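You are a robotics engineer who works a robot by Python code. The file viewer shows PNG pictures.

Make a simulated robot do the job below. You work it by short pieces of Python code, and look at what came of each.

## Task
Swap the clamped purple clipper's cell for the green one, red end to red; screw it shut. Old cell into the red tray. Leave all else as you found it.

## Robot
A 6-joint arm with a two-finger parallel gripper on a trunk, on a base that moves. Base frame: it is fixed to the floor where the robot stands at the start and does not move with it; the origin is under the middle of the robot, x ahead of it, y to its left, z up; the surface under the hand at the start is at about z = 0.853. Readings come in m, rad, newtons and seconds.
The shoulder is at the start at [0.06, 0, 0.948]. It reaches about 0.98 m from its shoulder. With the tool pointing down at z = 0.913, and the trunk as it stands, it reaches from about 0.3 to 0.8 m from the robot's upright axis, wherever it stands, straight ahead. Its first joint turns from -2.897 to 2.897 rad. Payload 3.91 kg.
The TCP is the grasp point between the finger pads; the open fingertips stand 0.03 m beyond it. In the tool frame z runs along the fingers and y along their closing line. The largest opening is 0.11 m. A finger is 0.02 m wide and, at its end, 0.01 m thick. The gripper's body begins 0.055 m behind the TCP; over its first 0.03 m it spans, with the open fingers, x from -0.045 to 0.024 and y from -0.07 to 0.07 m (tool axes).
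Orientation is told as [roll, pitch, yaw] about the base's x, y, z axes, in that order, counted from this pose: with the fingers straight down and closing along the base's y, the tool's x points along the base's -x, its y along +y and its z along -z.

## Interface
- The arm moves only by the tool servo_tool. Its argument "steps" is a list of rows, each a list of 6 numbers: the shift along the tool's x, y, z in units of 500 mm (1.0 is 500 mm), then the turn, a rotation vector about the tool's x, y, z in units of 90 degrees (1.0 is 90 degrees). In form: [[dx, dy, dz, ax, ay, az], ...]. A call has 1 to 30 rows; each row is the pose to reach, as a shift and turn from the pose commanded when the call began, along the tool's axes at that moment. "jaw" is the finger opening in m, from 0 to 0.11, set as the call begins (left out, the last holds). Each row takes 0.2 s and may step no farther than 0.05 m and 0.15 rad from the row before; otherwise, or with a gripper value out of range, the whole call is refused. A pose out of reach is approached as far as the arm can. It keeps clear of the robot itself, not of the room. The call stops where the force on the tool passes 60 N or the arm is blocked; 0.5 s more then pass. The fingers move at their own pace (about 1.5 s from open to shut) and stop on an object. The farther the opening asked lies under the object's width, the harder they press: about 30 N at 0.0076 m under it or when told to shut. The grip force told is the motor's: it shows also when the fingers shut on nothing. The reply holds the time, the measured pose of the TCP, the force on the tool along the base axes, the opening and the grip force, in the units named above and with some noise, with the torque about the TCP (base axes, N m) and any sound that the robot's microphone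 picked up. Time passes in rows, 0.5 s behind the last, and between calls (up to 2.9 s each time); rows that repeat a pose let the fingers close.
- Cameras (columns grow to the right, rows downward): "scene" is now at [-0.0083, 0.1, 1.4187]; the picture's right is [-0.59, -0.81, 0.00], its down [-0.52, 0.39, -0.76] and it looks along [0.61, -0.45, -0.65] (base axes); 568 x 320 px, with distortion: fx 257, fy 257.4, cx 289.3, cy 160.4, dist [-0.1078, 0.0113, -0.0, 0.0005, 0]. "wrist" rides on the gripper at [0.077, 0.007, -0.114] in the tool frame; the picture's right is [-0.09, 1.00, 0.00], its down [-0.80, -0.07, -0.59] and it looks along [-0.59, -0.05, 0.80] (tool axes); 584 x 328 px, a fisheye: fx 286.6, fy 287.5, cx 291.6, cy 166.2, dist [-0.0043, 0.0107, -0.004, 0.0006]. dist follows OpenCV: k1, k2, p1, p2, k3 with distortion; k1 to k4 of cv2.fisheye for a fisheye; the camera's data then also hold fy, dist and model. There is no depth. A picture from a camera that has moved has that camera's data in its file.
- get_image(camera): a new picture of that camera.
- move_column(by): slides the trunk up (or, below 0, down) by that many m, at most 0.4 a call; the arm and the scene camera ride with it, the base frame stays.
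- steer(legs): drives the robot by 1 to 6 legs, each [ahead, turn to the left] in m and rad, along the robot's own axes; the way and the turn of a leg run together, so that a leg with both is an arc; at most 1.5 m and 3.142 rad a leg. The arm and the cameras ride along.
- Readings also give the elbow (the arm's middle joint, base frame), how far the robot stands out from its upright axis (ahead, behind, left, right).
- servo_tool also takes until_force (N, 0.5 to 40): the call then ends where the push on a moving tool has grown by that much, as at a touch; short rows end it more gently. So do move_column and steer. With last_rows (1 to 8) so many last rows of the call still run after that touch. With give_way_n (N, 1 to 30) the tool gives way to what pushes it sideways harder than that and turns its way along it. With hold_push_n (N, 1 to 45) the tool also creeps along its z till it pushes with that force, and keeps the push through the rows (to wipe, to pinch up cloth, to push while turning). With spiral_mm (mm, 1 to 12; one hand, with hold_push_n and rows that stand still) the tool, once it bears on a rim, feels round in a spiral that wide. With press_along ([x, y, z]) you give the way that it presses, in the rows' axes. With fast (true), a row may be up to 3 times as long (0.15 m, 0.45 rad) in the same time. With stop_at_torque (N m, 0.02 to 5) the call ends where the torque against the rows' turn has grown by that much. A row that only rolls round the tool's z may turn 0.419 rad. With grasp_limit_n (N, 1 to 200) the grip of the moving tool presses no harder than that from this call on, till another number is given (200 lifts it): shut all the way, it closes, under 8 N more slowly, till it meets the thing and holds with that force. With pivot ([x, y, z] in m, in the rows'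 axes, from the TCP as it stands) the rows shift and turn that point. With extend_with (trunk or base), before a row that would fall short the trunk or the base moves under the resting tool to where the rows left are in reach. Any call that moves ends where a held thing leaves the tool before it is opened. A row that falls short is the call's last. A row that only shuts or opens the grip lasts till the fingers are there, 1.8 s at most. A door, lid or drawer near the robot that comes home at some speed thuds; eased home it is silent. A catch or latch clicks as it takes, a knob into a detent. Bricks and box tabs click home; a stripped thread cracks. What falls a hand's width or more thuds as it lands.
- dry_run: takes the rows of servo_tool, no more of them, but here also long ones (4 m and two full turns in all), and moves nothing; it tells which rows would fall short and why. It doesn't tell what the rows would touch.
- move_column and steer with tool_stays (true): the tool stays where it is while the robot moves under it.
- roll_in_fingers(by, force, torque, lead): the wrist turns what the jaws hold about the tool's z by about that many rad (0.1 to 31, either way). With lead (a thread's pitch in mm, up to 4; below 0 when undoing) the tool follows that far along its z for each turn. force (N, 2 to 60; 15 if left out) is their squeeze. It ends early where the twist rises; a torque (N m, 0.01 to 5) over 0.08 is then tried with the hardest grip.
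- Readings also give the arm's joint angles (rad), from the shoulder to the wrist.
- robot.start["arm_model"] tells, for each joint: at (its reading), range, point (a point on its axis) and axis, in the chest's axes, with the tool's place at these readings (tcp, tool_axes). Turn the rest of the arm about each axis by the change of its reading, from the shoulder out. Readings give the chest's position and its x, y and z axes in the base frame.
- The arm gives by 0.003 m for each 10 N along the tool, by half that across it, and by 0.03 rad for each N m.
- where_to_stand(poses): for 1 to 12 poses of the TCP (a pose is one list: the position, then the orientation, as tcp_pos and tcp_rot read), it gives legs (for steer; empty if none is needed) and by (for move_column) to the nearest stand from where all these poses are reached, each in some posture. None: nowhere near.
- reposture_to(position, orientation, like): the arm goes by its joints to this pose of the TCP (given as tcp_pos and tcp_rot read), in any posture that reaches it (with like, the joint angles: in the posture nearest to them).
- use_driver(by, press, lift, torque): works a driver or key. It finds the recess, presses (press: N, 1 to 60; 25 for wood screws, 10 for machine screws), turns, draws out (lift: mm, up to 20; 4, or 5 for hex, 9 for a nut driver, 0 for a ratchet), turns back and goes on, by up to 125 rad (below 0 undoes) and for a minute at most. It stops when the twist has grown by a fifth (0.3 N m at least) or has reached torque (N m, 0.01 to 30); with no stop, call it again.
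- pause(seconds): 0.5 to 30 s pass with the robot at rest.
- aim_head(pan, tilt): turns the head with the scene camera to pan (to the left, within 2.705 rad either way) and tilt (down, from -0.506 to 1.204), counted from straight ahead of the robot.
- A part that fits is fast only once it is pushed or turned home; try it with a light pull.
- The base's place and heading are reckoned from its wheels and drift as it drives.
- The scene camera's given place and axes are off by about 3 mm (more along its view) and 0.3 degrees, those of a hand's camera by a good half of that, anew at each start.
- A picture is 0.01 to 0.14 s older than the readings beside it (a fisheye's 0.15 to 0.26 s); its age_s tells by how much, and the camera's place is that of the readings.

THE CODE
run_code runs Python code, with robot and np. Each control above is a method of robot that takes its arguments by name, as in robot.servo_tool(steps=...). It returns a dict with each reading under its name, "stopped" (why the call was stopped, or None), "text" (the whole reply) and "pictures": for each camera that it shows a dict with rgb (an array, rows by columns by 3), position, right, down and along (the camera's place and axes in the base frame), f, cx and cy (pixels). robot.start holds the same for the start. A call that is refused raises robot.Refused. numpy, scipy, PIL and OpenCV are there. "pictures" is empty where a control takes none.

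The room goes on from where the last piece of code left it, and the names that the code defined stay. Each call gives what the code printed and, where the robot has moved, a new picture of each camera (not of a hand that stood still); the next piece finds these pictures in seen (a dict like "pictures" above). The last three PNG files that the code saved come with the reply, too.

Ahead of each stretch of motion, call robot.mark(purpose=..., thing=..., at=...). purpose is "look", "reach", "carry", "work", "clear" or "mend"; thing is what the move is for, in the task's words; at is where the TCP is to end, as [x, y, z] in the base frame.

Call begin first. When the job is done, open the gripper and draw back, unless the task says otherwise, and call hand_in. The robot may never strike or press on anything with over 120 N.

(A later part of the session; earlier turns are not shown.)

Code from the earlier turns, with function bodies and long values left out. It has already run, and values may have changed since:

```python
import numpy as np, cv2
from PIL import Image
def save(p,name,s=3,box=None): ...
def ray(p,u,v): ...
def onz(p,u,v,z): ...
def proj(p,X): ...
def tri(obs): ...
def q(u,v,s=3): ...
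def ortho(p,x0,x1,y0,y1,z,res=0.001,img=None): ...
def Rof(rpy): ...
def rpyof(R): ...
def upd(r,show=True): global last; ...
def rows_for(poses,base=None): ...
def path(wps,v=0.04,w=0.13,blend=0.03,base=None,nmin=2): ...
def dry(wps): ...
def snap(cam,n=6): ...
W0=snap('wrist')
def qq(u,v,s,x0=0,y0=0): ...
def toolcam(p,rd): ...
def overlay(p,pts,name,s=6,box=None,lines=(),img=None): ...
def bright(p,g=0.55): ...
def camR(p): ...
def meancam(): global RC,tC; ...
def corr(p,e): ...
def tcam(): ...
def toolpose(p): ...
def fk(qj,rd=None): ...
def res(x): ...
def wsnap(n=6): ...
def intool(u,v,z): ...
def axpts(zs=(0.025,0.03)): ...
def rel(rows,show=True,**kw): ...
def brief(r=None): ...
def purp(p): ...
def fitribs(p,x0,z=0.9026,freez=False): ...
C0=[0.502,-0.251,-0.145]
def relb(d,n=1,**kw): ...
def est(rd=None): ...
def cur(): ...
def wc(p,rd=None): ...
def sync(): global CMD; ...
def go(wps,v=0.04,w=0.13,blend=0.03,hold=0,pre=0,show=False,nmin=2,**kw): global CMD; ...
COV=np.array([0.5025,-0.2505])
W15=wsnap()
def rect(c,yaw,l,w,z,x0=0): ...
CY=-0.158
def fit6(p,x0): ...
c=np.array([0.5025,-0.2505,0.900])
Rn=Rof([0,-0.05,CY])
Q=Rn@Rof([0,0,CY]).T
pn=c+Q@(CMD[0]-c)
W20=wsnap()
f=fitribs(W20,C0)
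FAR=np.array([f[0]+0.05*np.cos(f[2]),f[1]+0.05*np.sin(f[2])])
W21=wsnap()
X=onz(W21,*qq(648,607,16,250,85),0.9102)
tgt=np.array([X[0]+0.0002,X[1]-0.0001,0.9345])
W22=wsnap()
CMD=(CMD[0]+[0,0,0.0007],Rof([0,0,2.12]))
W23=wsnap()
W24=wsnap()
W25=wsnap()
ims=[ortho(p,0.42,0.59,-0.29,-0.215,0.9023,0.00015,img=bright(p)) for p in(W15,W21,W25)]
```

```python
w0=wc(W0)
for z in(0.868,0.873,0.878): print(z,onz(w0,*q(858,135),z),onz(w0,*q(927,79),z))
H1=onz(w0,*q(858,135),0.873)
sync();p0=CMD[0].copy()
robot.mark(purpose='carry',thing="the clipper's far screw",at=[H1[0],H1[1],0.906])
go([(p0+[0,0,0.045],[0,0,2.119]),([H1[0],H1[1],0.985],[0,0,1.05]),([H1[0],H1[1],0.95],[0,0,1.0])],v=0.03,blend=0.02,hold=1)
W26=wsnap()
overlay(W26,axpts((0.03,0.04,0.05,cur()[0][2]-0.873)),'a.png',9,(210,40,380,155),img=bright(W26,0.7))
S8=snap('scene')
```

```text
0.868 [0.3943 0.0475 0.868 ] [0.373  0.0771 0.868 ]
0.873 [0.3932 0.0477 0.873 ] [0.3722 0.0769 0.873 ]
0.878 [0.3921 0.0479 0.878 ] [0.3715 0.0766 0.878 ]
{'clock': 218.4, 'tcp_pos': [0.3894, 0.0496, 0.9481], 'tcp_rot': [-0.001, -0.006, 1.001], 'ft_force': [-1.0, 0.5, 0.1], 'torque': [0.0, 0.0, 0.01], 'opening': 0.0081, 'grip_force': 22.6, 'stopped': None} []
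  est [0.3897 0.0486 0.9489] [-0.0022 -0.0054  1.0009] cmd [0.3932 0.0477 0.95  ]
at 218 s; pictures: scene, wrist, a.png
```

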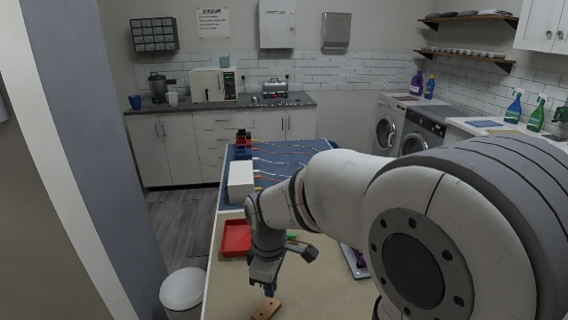

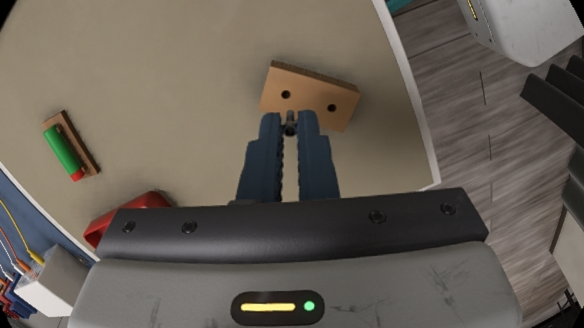

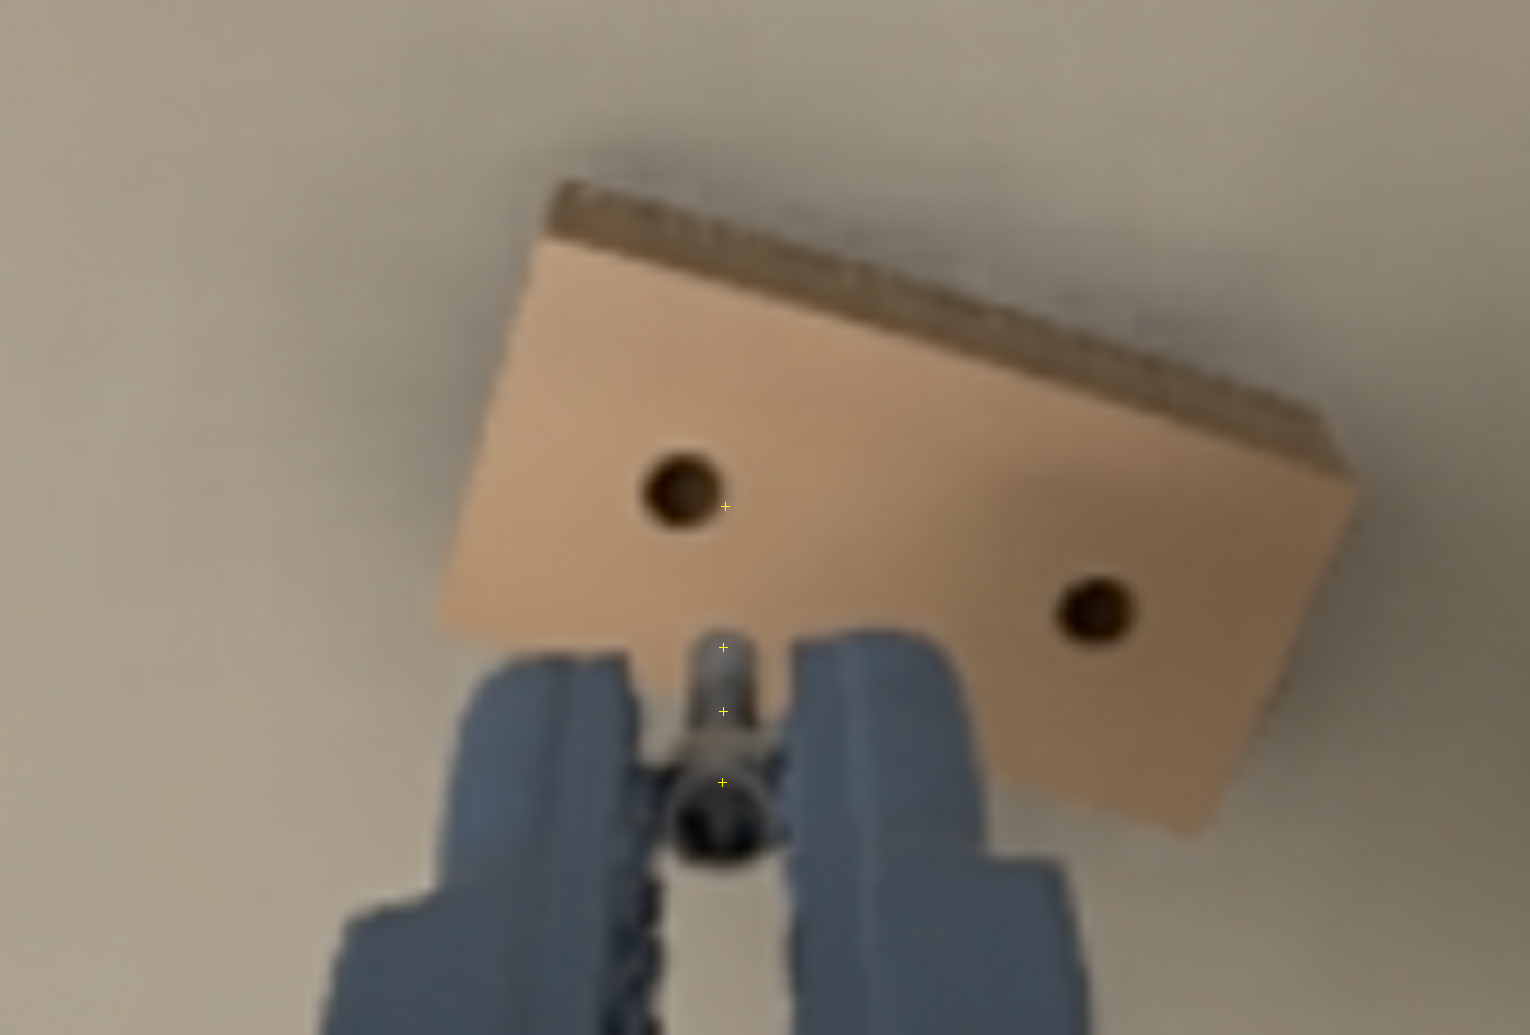

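```python
f26=lambda u,v:qq(u,v,9,210,40)
print(tri([(w0,*q(858,135)),(W26,*f26(683,490))]),tri([(w0,*q(927,79)),(W26,*f26(1096,611))]))
for z in(0.871,0.873,0.875,0.877):
    a=onz(W26,*f26(683,490),z);b=onz(W26,*f26(1096,611),z)
    print(z,a,np.linalg.norm(a-b),onz(W26,*f26(541,236),z),onz(W26,*f26(560,178),0.853),onz(W26,*f26(1362,487),z),onz(W26,*f26(1318,410),0.853))
H1=onz(W26,*f26(683,490),0.874)
CMD=(cur()[0],CMD[1])
go([([H1[0],H1[1],0.928],[0,0,1.0])],v=0.01,hold=1)
W27=wsnap()
overlay(W27,axpts((0.03,0.048,cur()[0][2]-0.874)),'a.png',16,(250,85,330,145),img=bright(W27,0.7))
```

```text
(array([0.394 , 0.0475, 0.8669]), [0.0005, 0.0005]) (array([0.373 , 0.0771, 0.8667]), [0.0002, 0.0002])
0.871 [0.3924 0.0463 0.871 ] 0.03526010986985512 [0.3877 0.0229 0.871 ] [0.3877 0.0234 0.853 ] [0.3482 0.0788 0.871 ] [0.3483 0.0789 0.853 ]
0.873 [0.3918 0.0457 0.873 ] 0.034892067781140595 [0.3872 0.0226 0.873 ] [0.3877 0.0234 0.853 ] [0.3481 0.0778 0.873 ] [0.3483 0.0789 0.853 ]
0.875 [0.3913 0.0451 0.875 ] 0.03452402569242603 [0.3867 0.0222 0.875 ] [0.3877 0.0234 0.853 ] [0.348  0.0768 0.875 ] [0.3483 0.0789 0.853 ]
0.877 [0.3907 0.0445 0.877 ] 0.03415598360371156 [0.3862 0.0218 0.877 ] [0.3877 0.0234 0.853 ] [0.3479 0.0759 0.877 ] [0.3483 0.0789 0.853 ]
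{'clock': 219.5, 'tcp_pos': [0.3946, 0.044, 0.9291], 'tcp_rot': [-0.001, -0.006, 1.001], 'ft_force': [0.0, -0.1, -0.5], 'torque': [0.0, 0.03, 0.0], 'opening': 0.0081, 'grip_force': 22.5, 'stopped': None} []
  est [0.3951 0.0433 0.9287] [-0.002  -0.0057  1.    ] cmd [0.3915 0.0454 0.928 ]
at 220 s; pictures: scene, wrist, a.png
```

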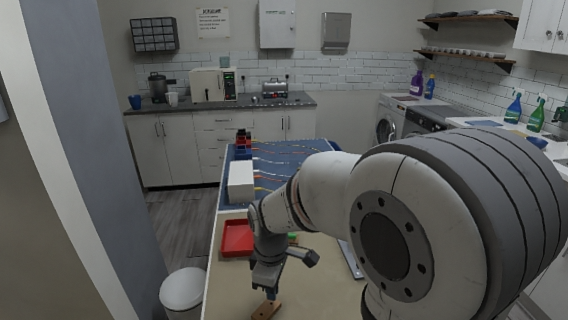

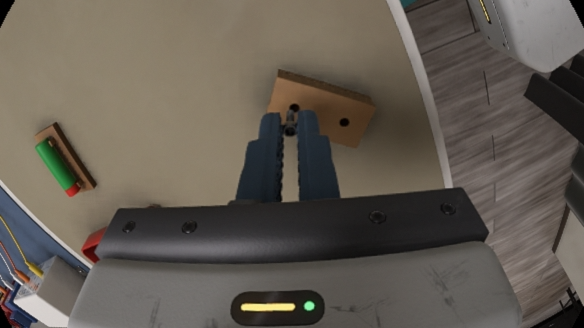

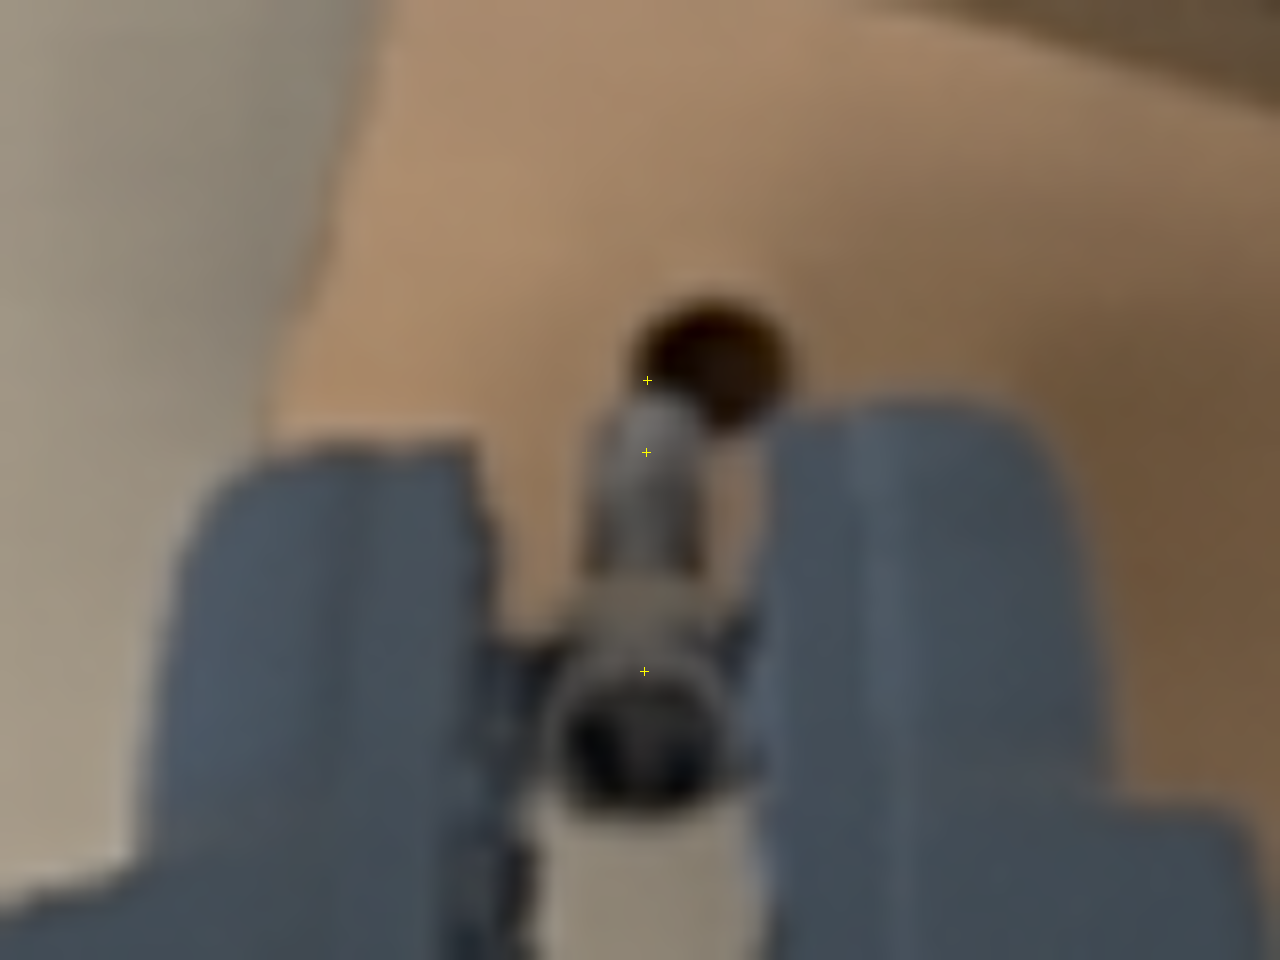

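```python
CMD=(CMD[0]+[0.0035,-0.0009,0.0011],CMD[1])
for z in(0.867,0.869,0.871):print(onz(W27,*qq(713,367,16,250,85),z),onz(W26,*f26(683,490),z))
H1=onz(W27,*qq(713,367,16,250,85),0.8695)
go([([H1[0],H1[1],0.921],[0,0,1.0])],v=0.005,hold=1)
W28=wsnap()
overlay(W28,axpts((0.03,0.048,cur()[0][2]-0.8695)),'a.png',16,(250,85,330,145),img=bright(W28,0.7))
```

```text
[0.3949 0.0473 0.867 ] [0.3934 0.0476 0.867 ]
[0.3943 0.0465 0.869 ] [0.3929 0.0469 0.869 ]
[0.3938 0.0458 0.871 ] [0.3924 0.0463 0.871 ]
{'clock': 220.6, 'tcp_pos': [0.3928, 0.0444, 0.9215], 'tcp_rot': [-0.001, -0.006, 1.001], 'ft_force': [0.9, 0.1, 0.1], 'torque': [0.0, -0.02, -0.01], 'opening': 0.0081, 'grip_force': 22.7, 'stopped': None} []
  est [0.3933 0.0447 0.9211] [-0.0012 -0.005   1.0005] cmd [0.3942 0.0463 0.921 ]
at 221 s; pictures: scene, wrist, a.png
```

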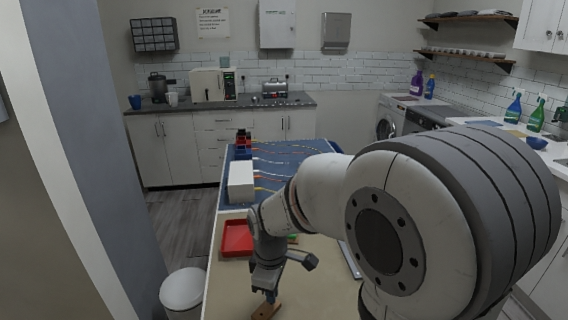

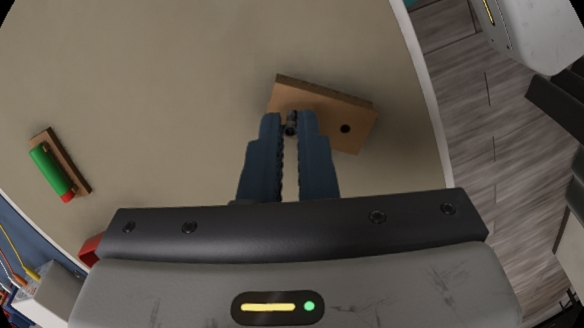

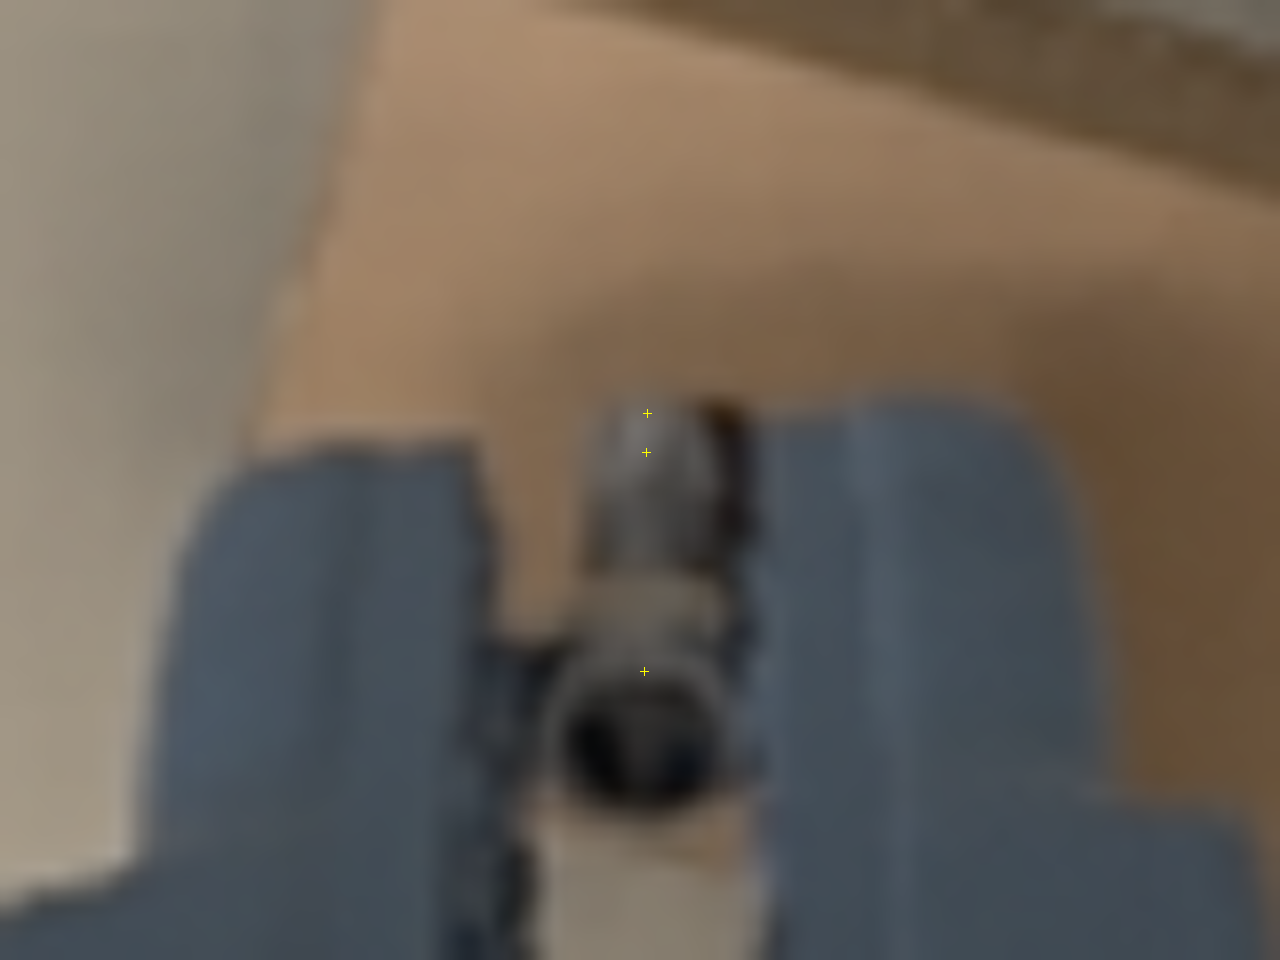

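```python
def darkc(p,u,v,r=8):
    g=p['f32'].sum(2);u0,v0=int(round(u)),int(round(v));w=g[v0-r:v0+r+1,u0-r:u0+r+1]
    bg=np.median(np.r_[w[0],w[-1],w[:,0],w[:,-1]]);m=np.clip((0.8*bg-w)/(0.4*bg),0,1)
    yy,xx=np.mgrid[-r:r+1,-r:r+1];return u0+(m*xx).sum()/m.sum(),v0+(m*yy).sum()/m.sum()
ZB=0.8695
h1=onz(W26,*darkc(W26,285.5,94),ZB);h2=onz(W26,*darkc(W26,331.4,107.5),ZB);D12=h1-h2;print(h1,h2)
def hole(p):
    uv=darkc(p,*proj(p,h2)[0]);uv=darkc(p,*uv);return onz(p,*uv,ZB)+D12
print(hole(W27),hole(W28))
H1=hole(W28)
go([([H1[0],H1[1]+0.0002,0.9195],[0,0,1.0])],v=0.005,hold=1)
W29=wsnap();print(hole(W29),axpts((0.048,)))
overlay(W29,axpts((0.03,0.048,cur()[0][2]-0.8695))+[hole(W29)],'a.png',16,(250,85,330,145),img=bright(W29,0.7))
```

```text
[0.3929 0.0469 0.8695] [0.3724 0.0759 0.8695]
[0.394  0.0466 0.8695] [0.393  0.0483 0.8695]
{'clock': 221.3, 'tcp_pos': [0.3905, 0.0476, 0.9214], 'tcp_rot': [-0.003, -0.006, 1.001], 'ft_force': [0.6, -0.3, 0.1], 'torque': [0.02, 0.02, 0.0], 'opening': 0.0081, 'grip_force': 22.9, 'stopped': None} []
  est [0.3911 0.0477 0.9205] [-0.0029 -0.0051  1.0009] cmd [0.393  0.0485 0.9195]
[0.392  0.0498 0.8695] [array([0.3913, 0.0479, 0.8725])]
at 221 s; pictures: scene, wrist, a.png
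```

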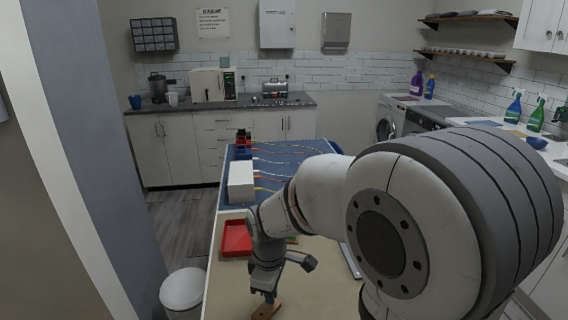

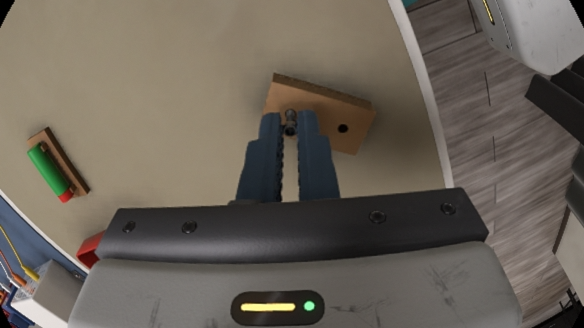

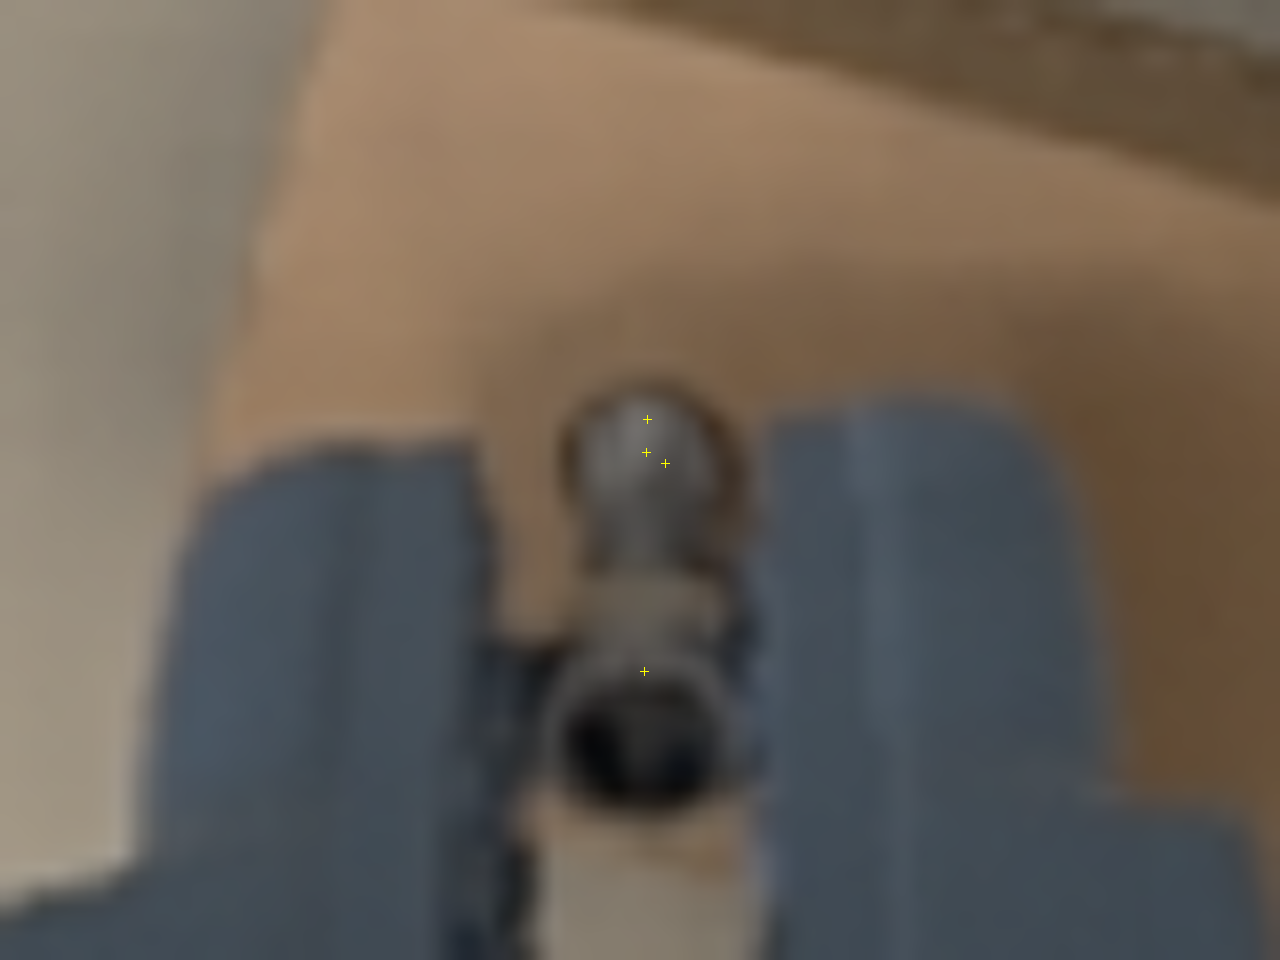

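```python
go([([CMD[0][0],CMD[0][1],0.903],[0,0,1.0])],v=0.0025,until_force=1.5)
W30=wsnap();print(hole(W30),axpts((0.048,)))
overlay(W30,axpts((0.03,0.048,cur()[0][2]-0.8695))+[hole(W30)],'a.png',16,(250,85,330,145),img=bright(W30,0.7))
```

```text
{'clock': 223.6, 'tcp_pos': [0.3904, 0.0478, 0.9052], 'tcp_rot': [-0.003, -0.006, 1.001], 'ft_force': [-0.4, 0.3, 1.4], 'torque': [0.02, 0.01, 0.0], 'opening': 0.0081, 'grip_force': 22.3, 'stopped': "stopped in row 9: the force on the tool changed by as much as was asked; the commanded pose now lies on the row's line, as far along as the tool got"} []
  est [0.3911 0.0474 0.9055] [-0.003  -0.0056  1.    ] cmd [0.393  0.0485 0.9055]
[0.3932 0.0483 0.8695] [array([0.3914, 0.0475, 0.8575])]
at 224 s; pictures: scene, wrist, a.png
```

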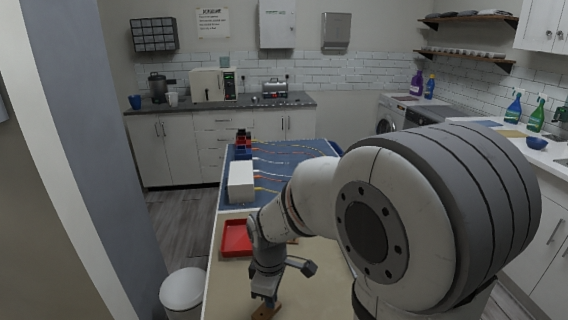

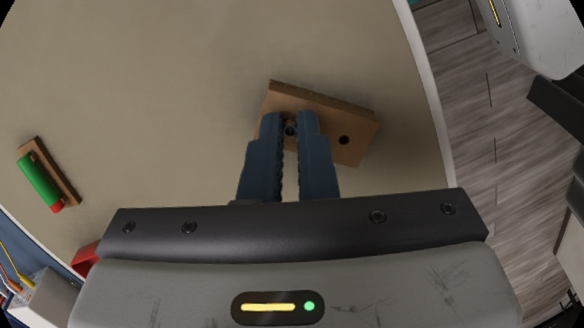

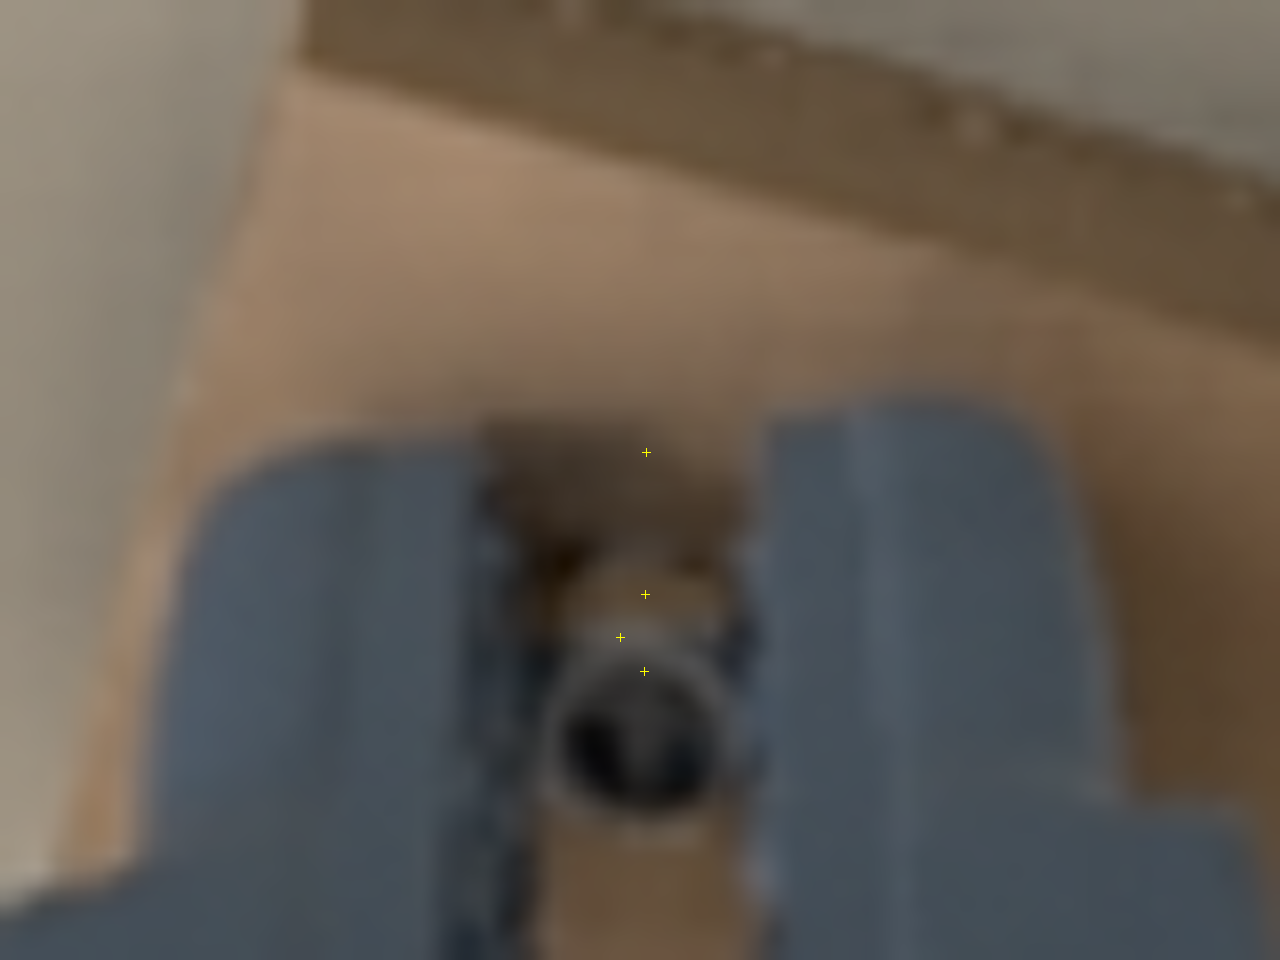

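```python
PARK=cur()[0].copy();PARKCMD=CMD[0].copy()
robot.mark(purpose='clear',thing="the clipper's far screw",at=list(PARK+[0,0,0.04]))
rel([[0]*6],False,jaw=0.018);brief()
W31=wsnap()
overlay(W31,axpts((0.025,0.03)),'a.png',16,(250,85,330,145),img=bright(W31,0.7))
CMD=(CMD[0]+[-0.001,-0.0005,0],CMD[1])
robot.mark(purpose='reach',thing="the clipper's cover",at=[COV[0],COV[1],0.921])
go([(CMD[0]+[0,0,0.06],[0,0,0.85]),([COV[0],COV[1],0.97],[0,0,CY+0.03]),([COV[0],COV[1],0.943],[0,0,CY])],v=0.035,blend=0.03,hold=1,jaw=0.058)
W32=wsnap();print(fitribs(W32,C0))
save(bright(W32,0.7),'b.png',6,(200,0,380,210))
```

```text
{'clock': 224.4, 'tcp_pos': [0.3921, 0.0482, 0.9061], 'tcp_rot': [-0.001, -0.006, 1.001], 'ft_force': [-0.8, -0.5, -0.1], 'mean force': [-0.04, 0.03, 0.48], 'torque': [-0.02, 0.0, -0.02], 'opening': 0.0184, 'grip_force': 0.0, 'stopped': None} []
{'clock': 227.7, 'tcp_pos': [0.504, -0.2489, 0.9442], 'tcp_rot': [0.001, 0.002, -0.156], 'ft_force': [0.0, -0.3, 0.3], 'torque': [0.02, 0.02, 0.03], 'opening': 0.058, 'grip_force': 0.1, 'stopped': None} []
  est [ 0.5045 -0.2486  0.9436] [ 0.002   0.0027 -0.157 ] cmd [ 0.5025 -0.2505  0.943 ]
[ 0.5011 -0.2489 -0.1546  0.9026  0.7595]
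at 228 s; pictures: scene, wrist, a.png, b.png
```

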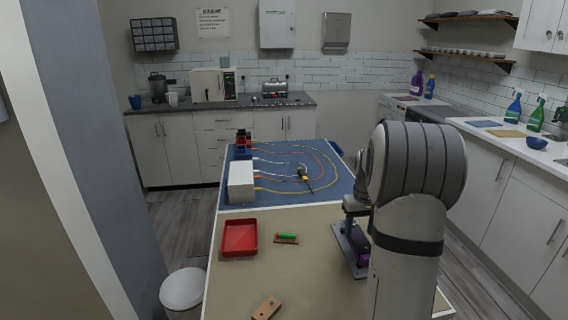

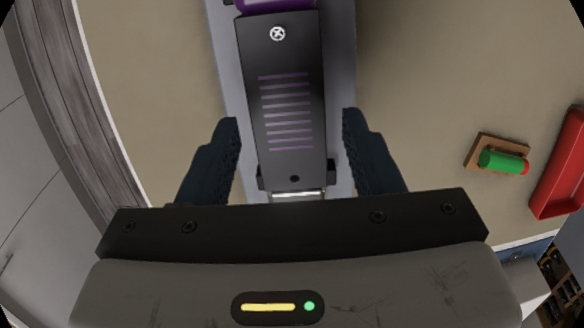

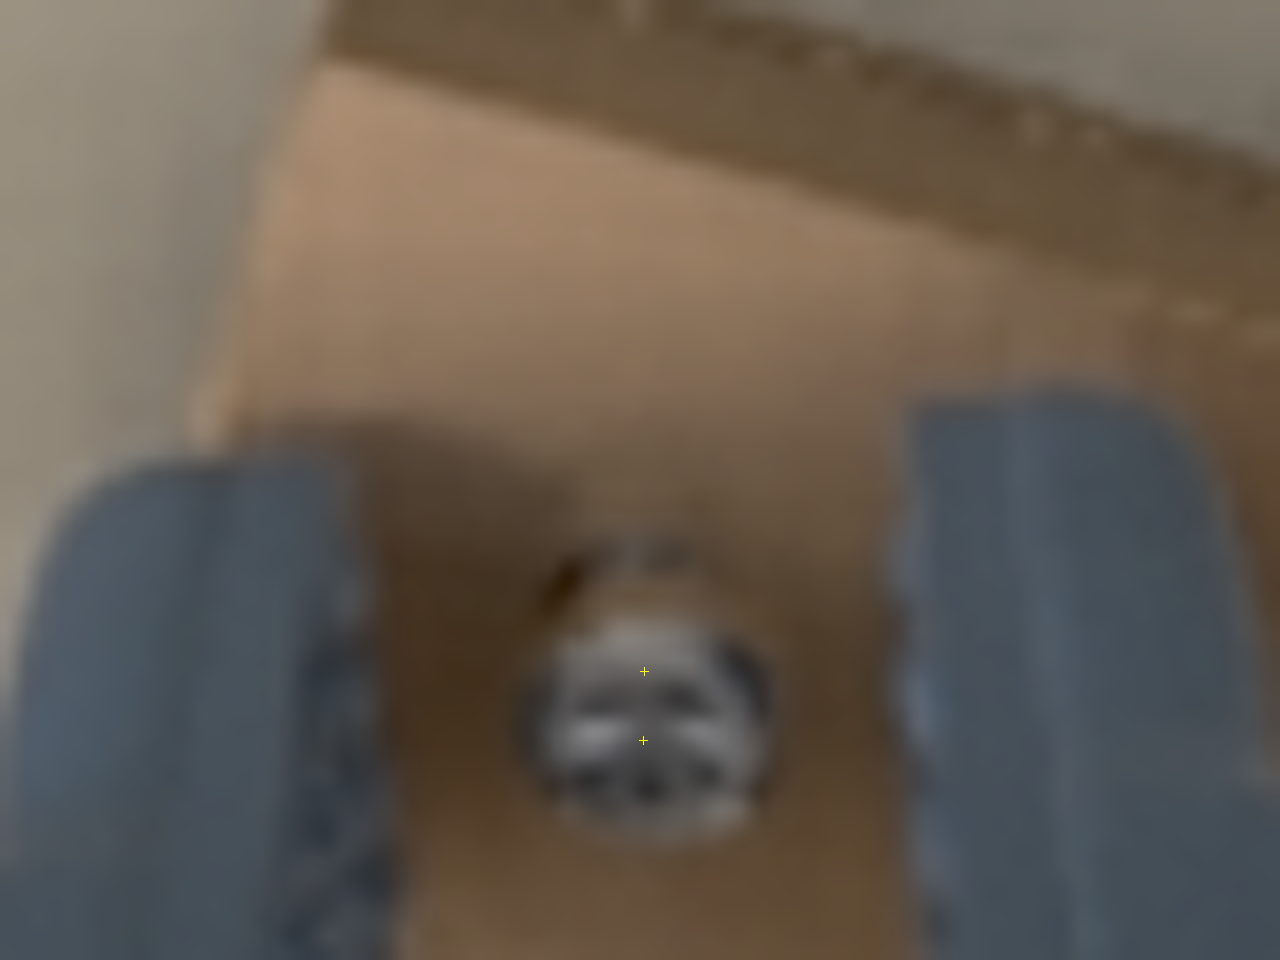

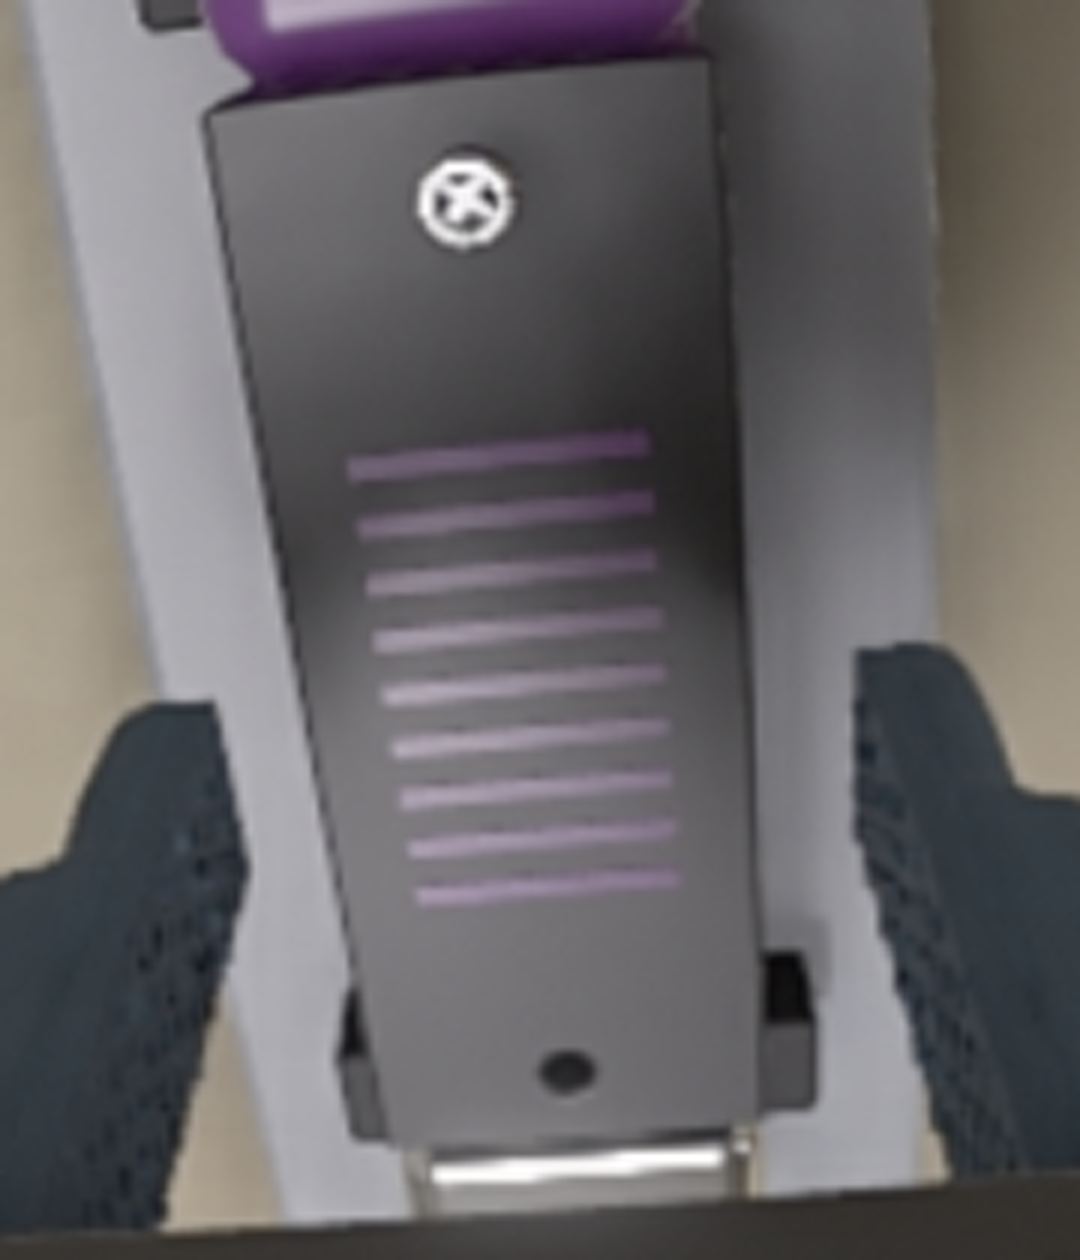

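```python
CMD=(CMD[0]+[0.0014,0.001,0.0003],CMD[1])
tgt=np.array([0.5021,-0.2500,0.9213])
go([(tgt,[0,0,CY])],v=0.012,jaw=0.054)
rel([[0]*6],False,jaw=0.0,grasp_limit_n=20);brief()
W33=wsnap();print(fitribs(W33,C0),cur()[0])
robot.mark(purpose='carry',thing="the clipper's cover",at=[0.48,-0.135,0.889])
go([(tgt+[0,0,0.028],[0,0,CY])],v=0.005,until_force=4)
W34=wsnap()
Image.fromarray(np.hstack([overlay(p,[],None,4,(190,0,390,210),img=bright(p,.7)) for p in(W33,W34)])).save('a.png')
```

```text
{'clock': 228.8, 'tcp_pos': [0.5011, -0.251, 0.9215], 'tcp_rot': [0.001, 0.002, -0.156], 'ft_force': [0.1, -0.5, 0.1], 'torque': [0.0, 0.0, 0.0], 'opening': 0.0541, 'grip_force': 0.1, 'stopped': None} []
  est [ 0.5018 -0.251   0.9214] [ 0.0021  0.0032 -0.157 ] cmd [ 0.5021 -0.25    0.9213]
{'clock': 229.8, 'tcp_pos': [0.5012, -0.2507, 0.9213], 'tcp_rot': [0.003, 0.002, -0.156], 'ft_force': [0.9, 0.4, 0.1], 'mean force': [-0.05, 0.44, 0.15], 'torque': [-0.01, 0.03, -0.04], 'opening': 0.0454, 'grip_force': 17.5, 'stopped': None} []
[ 0.5015 -0.2506 -0.1531  0.9026  0.7343] [ 0.5021 -0.2511  0.9214]
{'clock': 231.0, 'tcp_pos': [0.5024, -0.2498, 0.9255], 'tcp_rot': [0.003, 0.002, -0.156], 'ft_force': [-1.0, 0.6, 0.0], 'torque': [0.01, 0.03, 0.01], 'opening': 0.0456, 'grip_force': 17.6, 'stopped': "stopped in row 4: the force on the tool changed by as much as was asked; the commanded pose now lies on the row's line, as far along as the tool got"} []
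  est [ 0.5022 -0.2508  0.9252] [ 0.0032  0.0032 -0.157 ] cmd [ 0.5021 -0.25    0.9252]
at 231 s; pictures: scene, wrist, a.png
```

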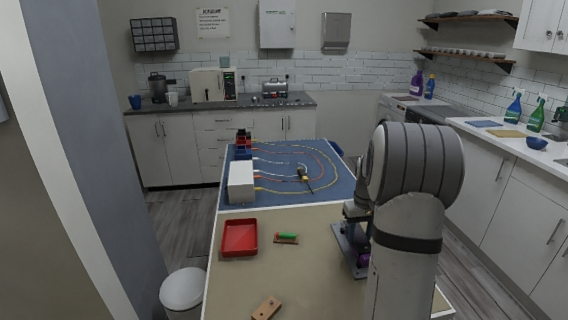

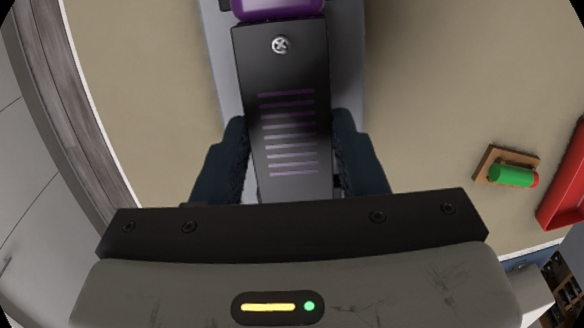

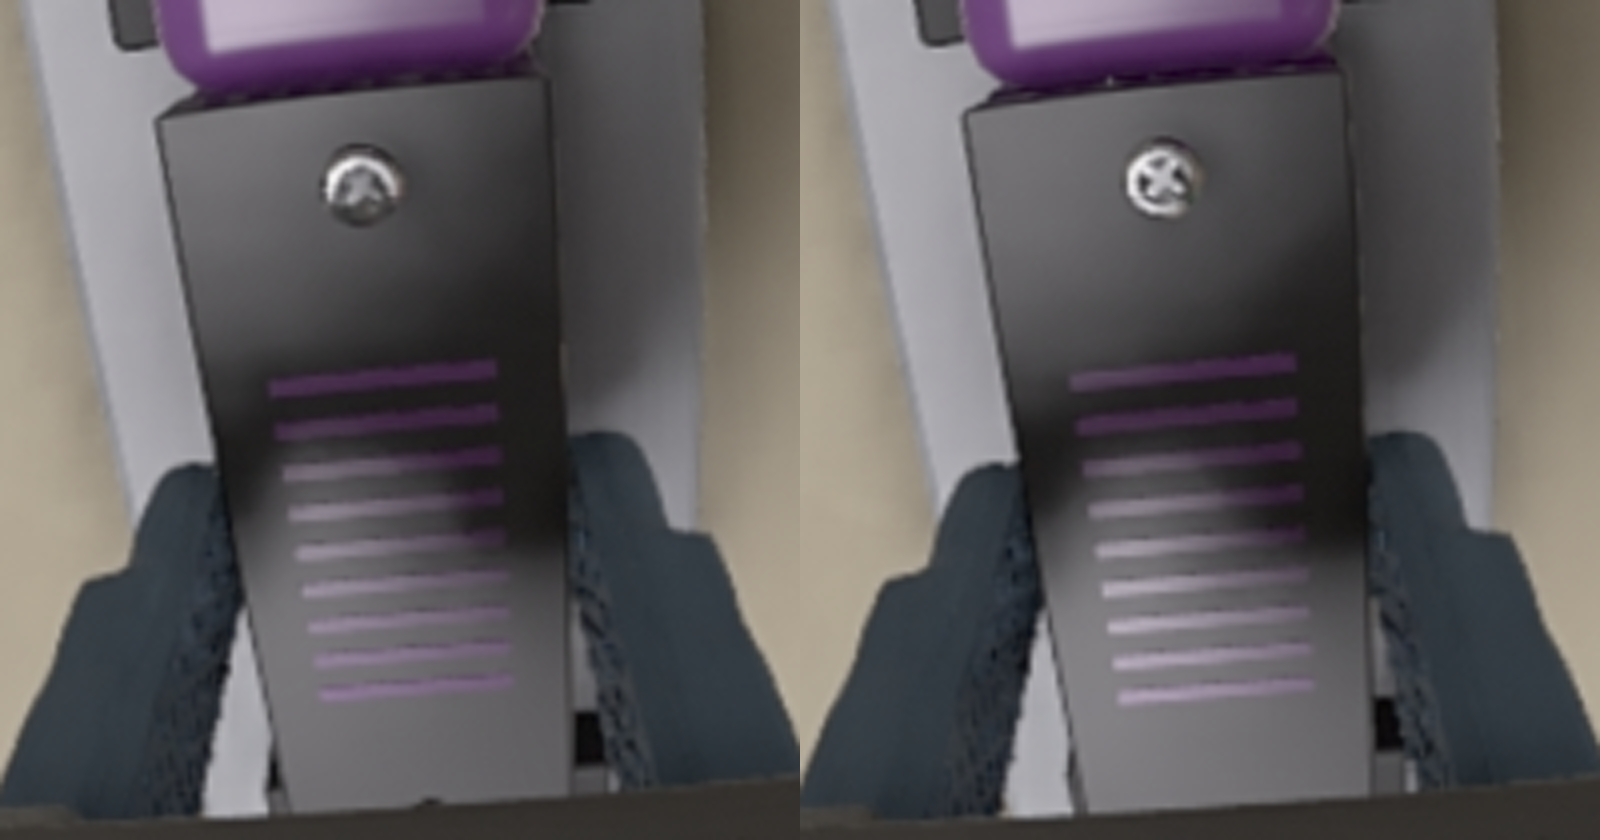

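```python
print(fit6(W33,np.array([0.5015,-0.2506,0.9026,0,-0.156])),fit6(W34,np.array([0.5015,-0.2506,0.906,-0.04,-0.156])))
c=np.array([0.5021,-0.2500,0.898]);Rn=Rof([0,0.045,CY]);Q=Rn@Rof([0,0,CY]).T
pn=c+Q@(CMD[0]-c)
robot.mark(purpose='mend',thing="the clipper's cover",at=list(pn-[0,0,0.004]))
go([(pn-[0,0,0.0025],Rn),(pn-[0,0,0.006],Rn)],v=0.002,w=0.025,blend=0.002,until_force=3)
rel([[0]*6],False,jaw=0.054);brief()
W35=wsnap();f=fitribs(W35,C0);print(f)
robot.mark(purpose='mend',thing="the clipper's near screw",at=[0.4531,-0.2424,0.933])
go([([0.5021,-0.2500,0.952],[0,0,CY]),([0.4531,-0.2424,0.954],[0,0,-0.9]),([0.4531,-0.2424,0.946],[0,0,-1.0])],v=0.02,blend=0.012,hold=1)
W36=wsnap()
overlay(W36,axpts((cur()[0][2]-0.9023,cur()[0][2]-0.910)),'a.png',16,(250,85,330,145),img=bright(W36))
Image.fromarray(ortho(W36,0.42,0.59,-0.29,-0.215,0.9023,0.00015,img=bright(W36))).save('b.png')
```

```text
(array([ 0.4997, -0.2502,  0.906 ,  0.0365, -0.1523]), np.float64(0.7405286889801284)) (array([ 0.4993, -0.2496,  0.9101, -0.0065, -0.1511]), np.float64(0.6704051364695907))
{'clock': 232.7, 'tcp_pos': [0.5031, -0.2508, 0.9217], 'tcp_rot': [0.003, 0.049, -0.159], 'ft_force': [0.8, 0.2, 0.6], 'torque': [0.0, 0.01, -0.01], 'opening': 0.0456, 'grip_force': 17.8, 'stopped': "stopped in row 6: the force on the tool changed by as much as was asked; the commanded pose now lies on the row's line, as far along as the tool got"} []
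  est [ 0.5035 -0.2506  0.9212] [ 0.0027  0.0492 -0.1578] cmd [ 0.5033 -0.2502  0.9212]
{'clock': 233.3, 'tcp_pos': [0.5031, -0.2503, 0.9226], 'tcp_rot': [0.003, 0.049, -0.159], 'ft_force': [-0.4, 0.3, 0.7], 'mean force': [0.09, -0.17, 0.08], 'torque': [-0.02, -0.01, 0.01], 'opening': 0.0548, 'grip_force': 0.0, 'stopped': None} []
[ 0.5013 -0.2501 -0.1567  0.9026  0.7179]
{'clock': 236.0, 'tcp_pos': [0.4522, -0.2436, 0.9471], 'tcp_rot': [0.0, 0.0, -0.995], 'ft_force': [0.1, 0.3, -0.1], 'torque': [-0.03, -0.01, 0.0], 'opening': 0.0548, 'grip_force': 0.1, 'stopped': None} []
  est [ 0.4517 -0.2431  0.9464] [-0.0001  0.0001 -0.995 ] cmd [ 0.4531 -0.2424  0.946 ]
at 236 s; pictures: scene, wrist, a.png, b.png
```

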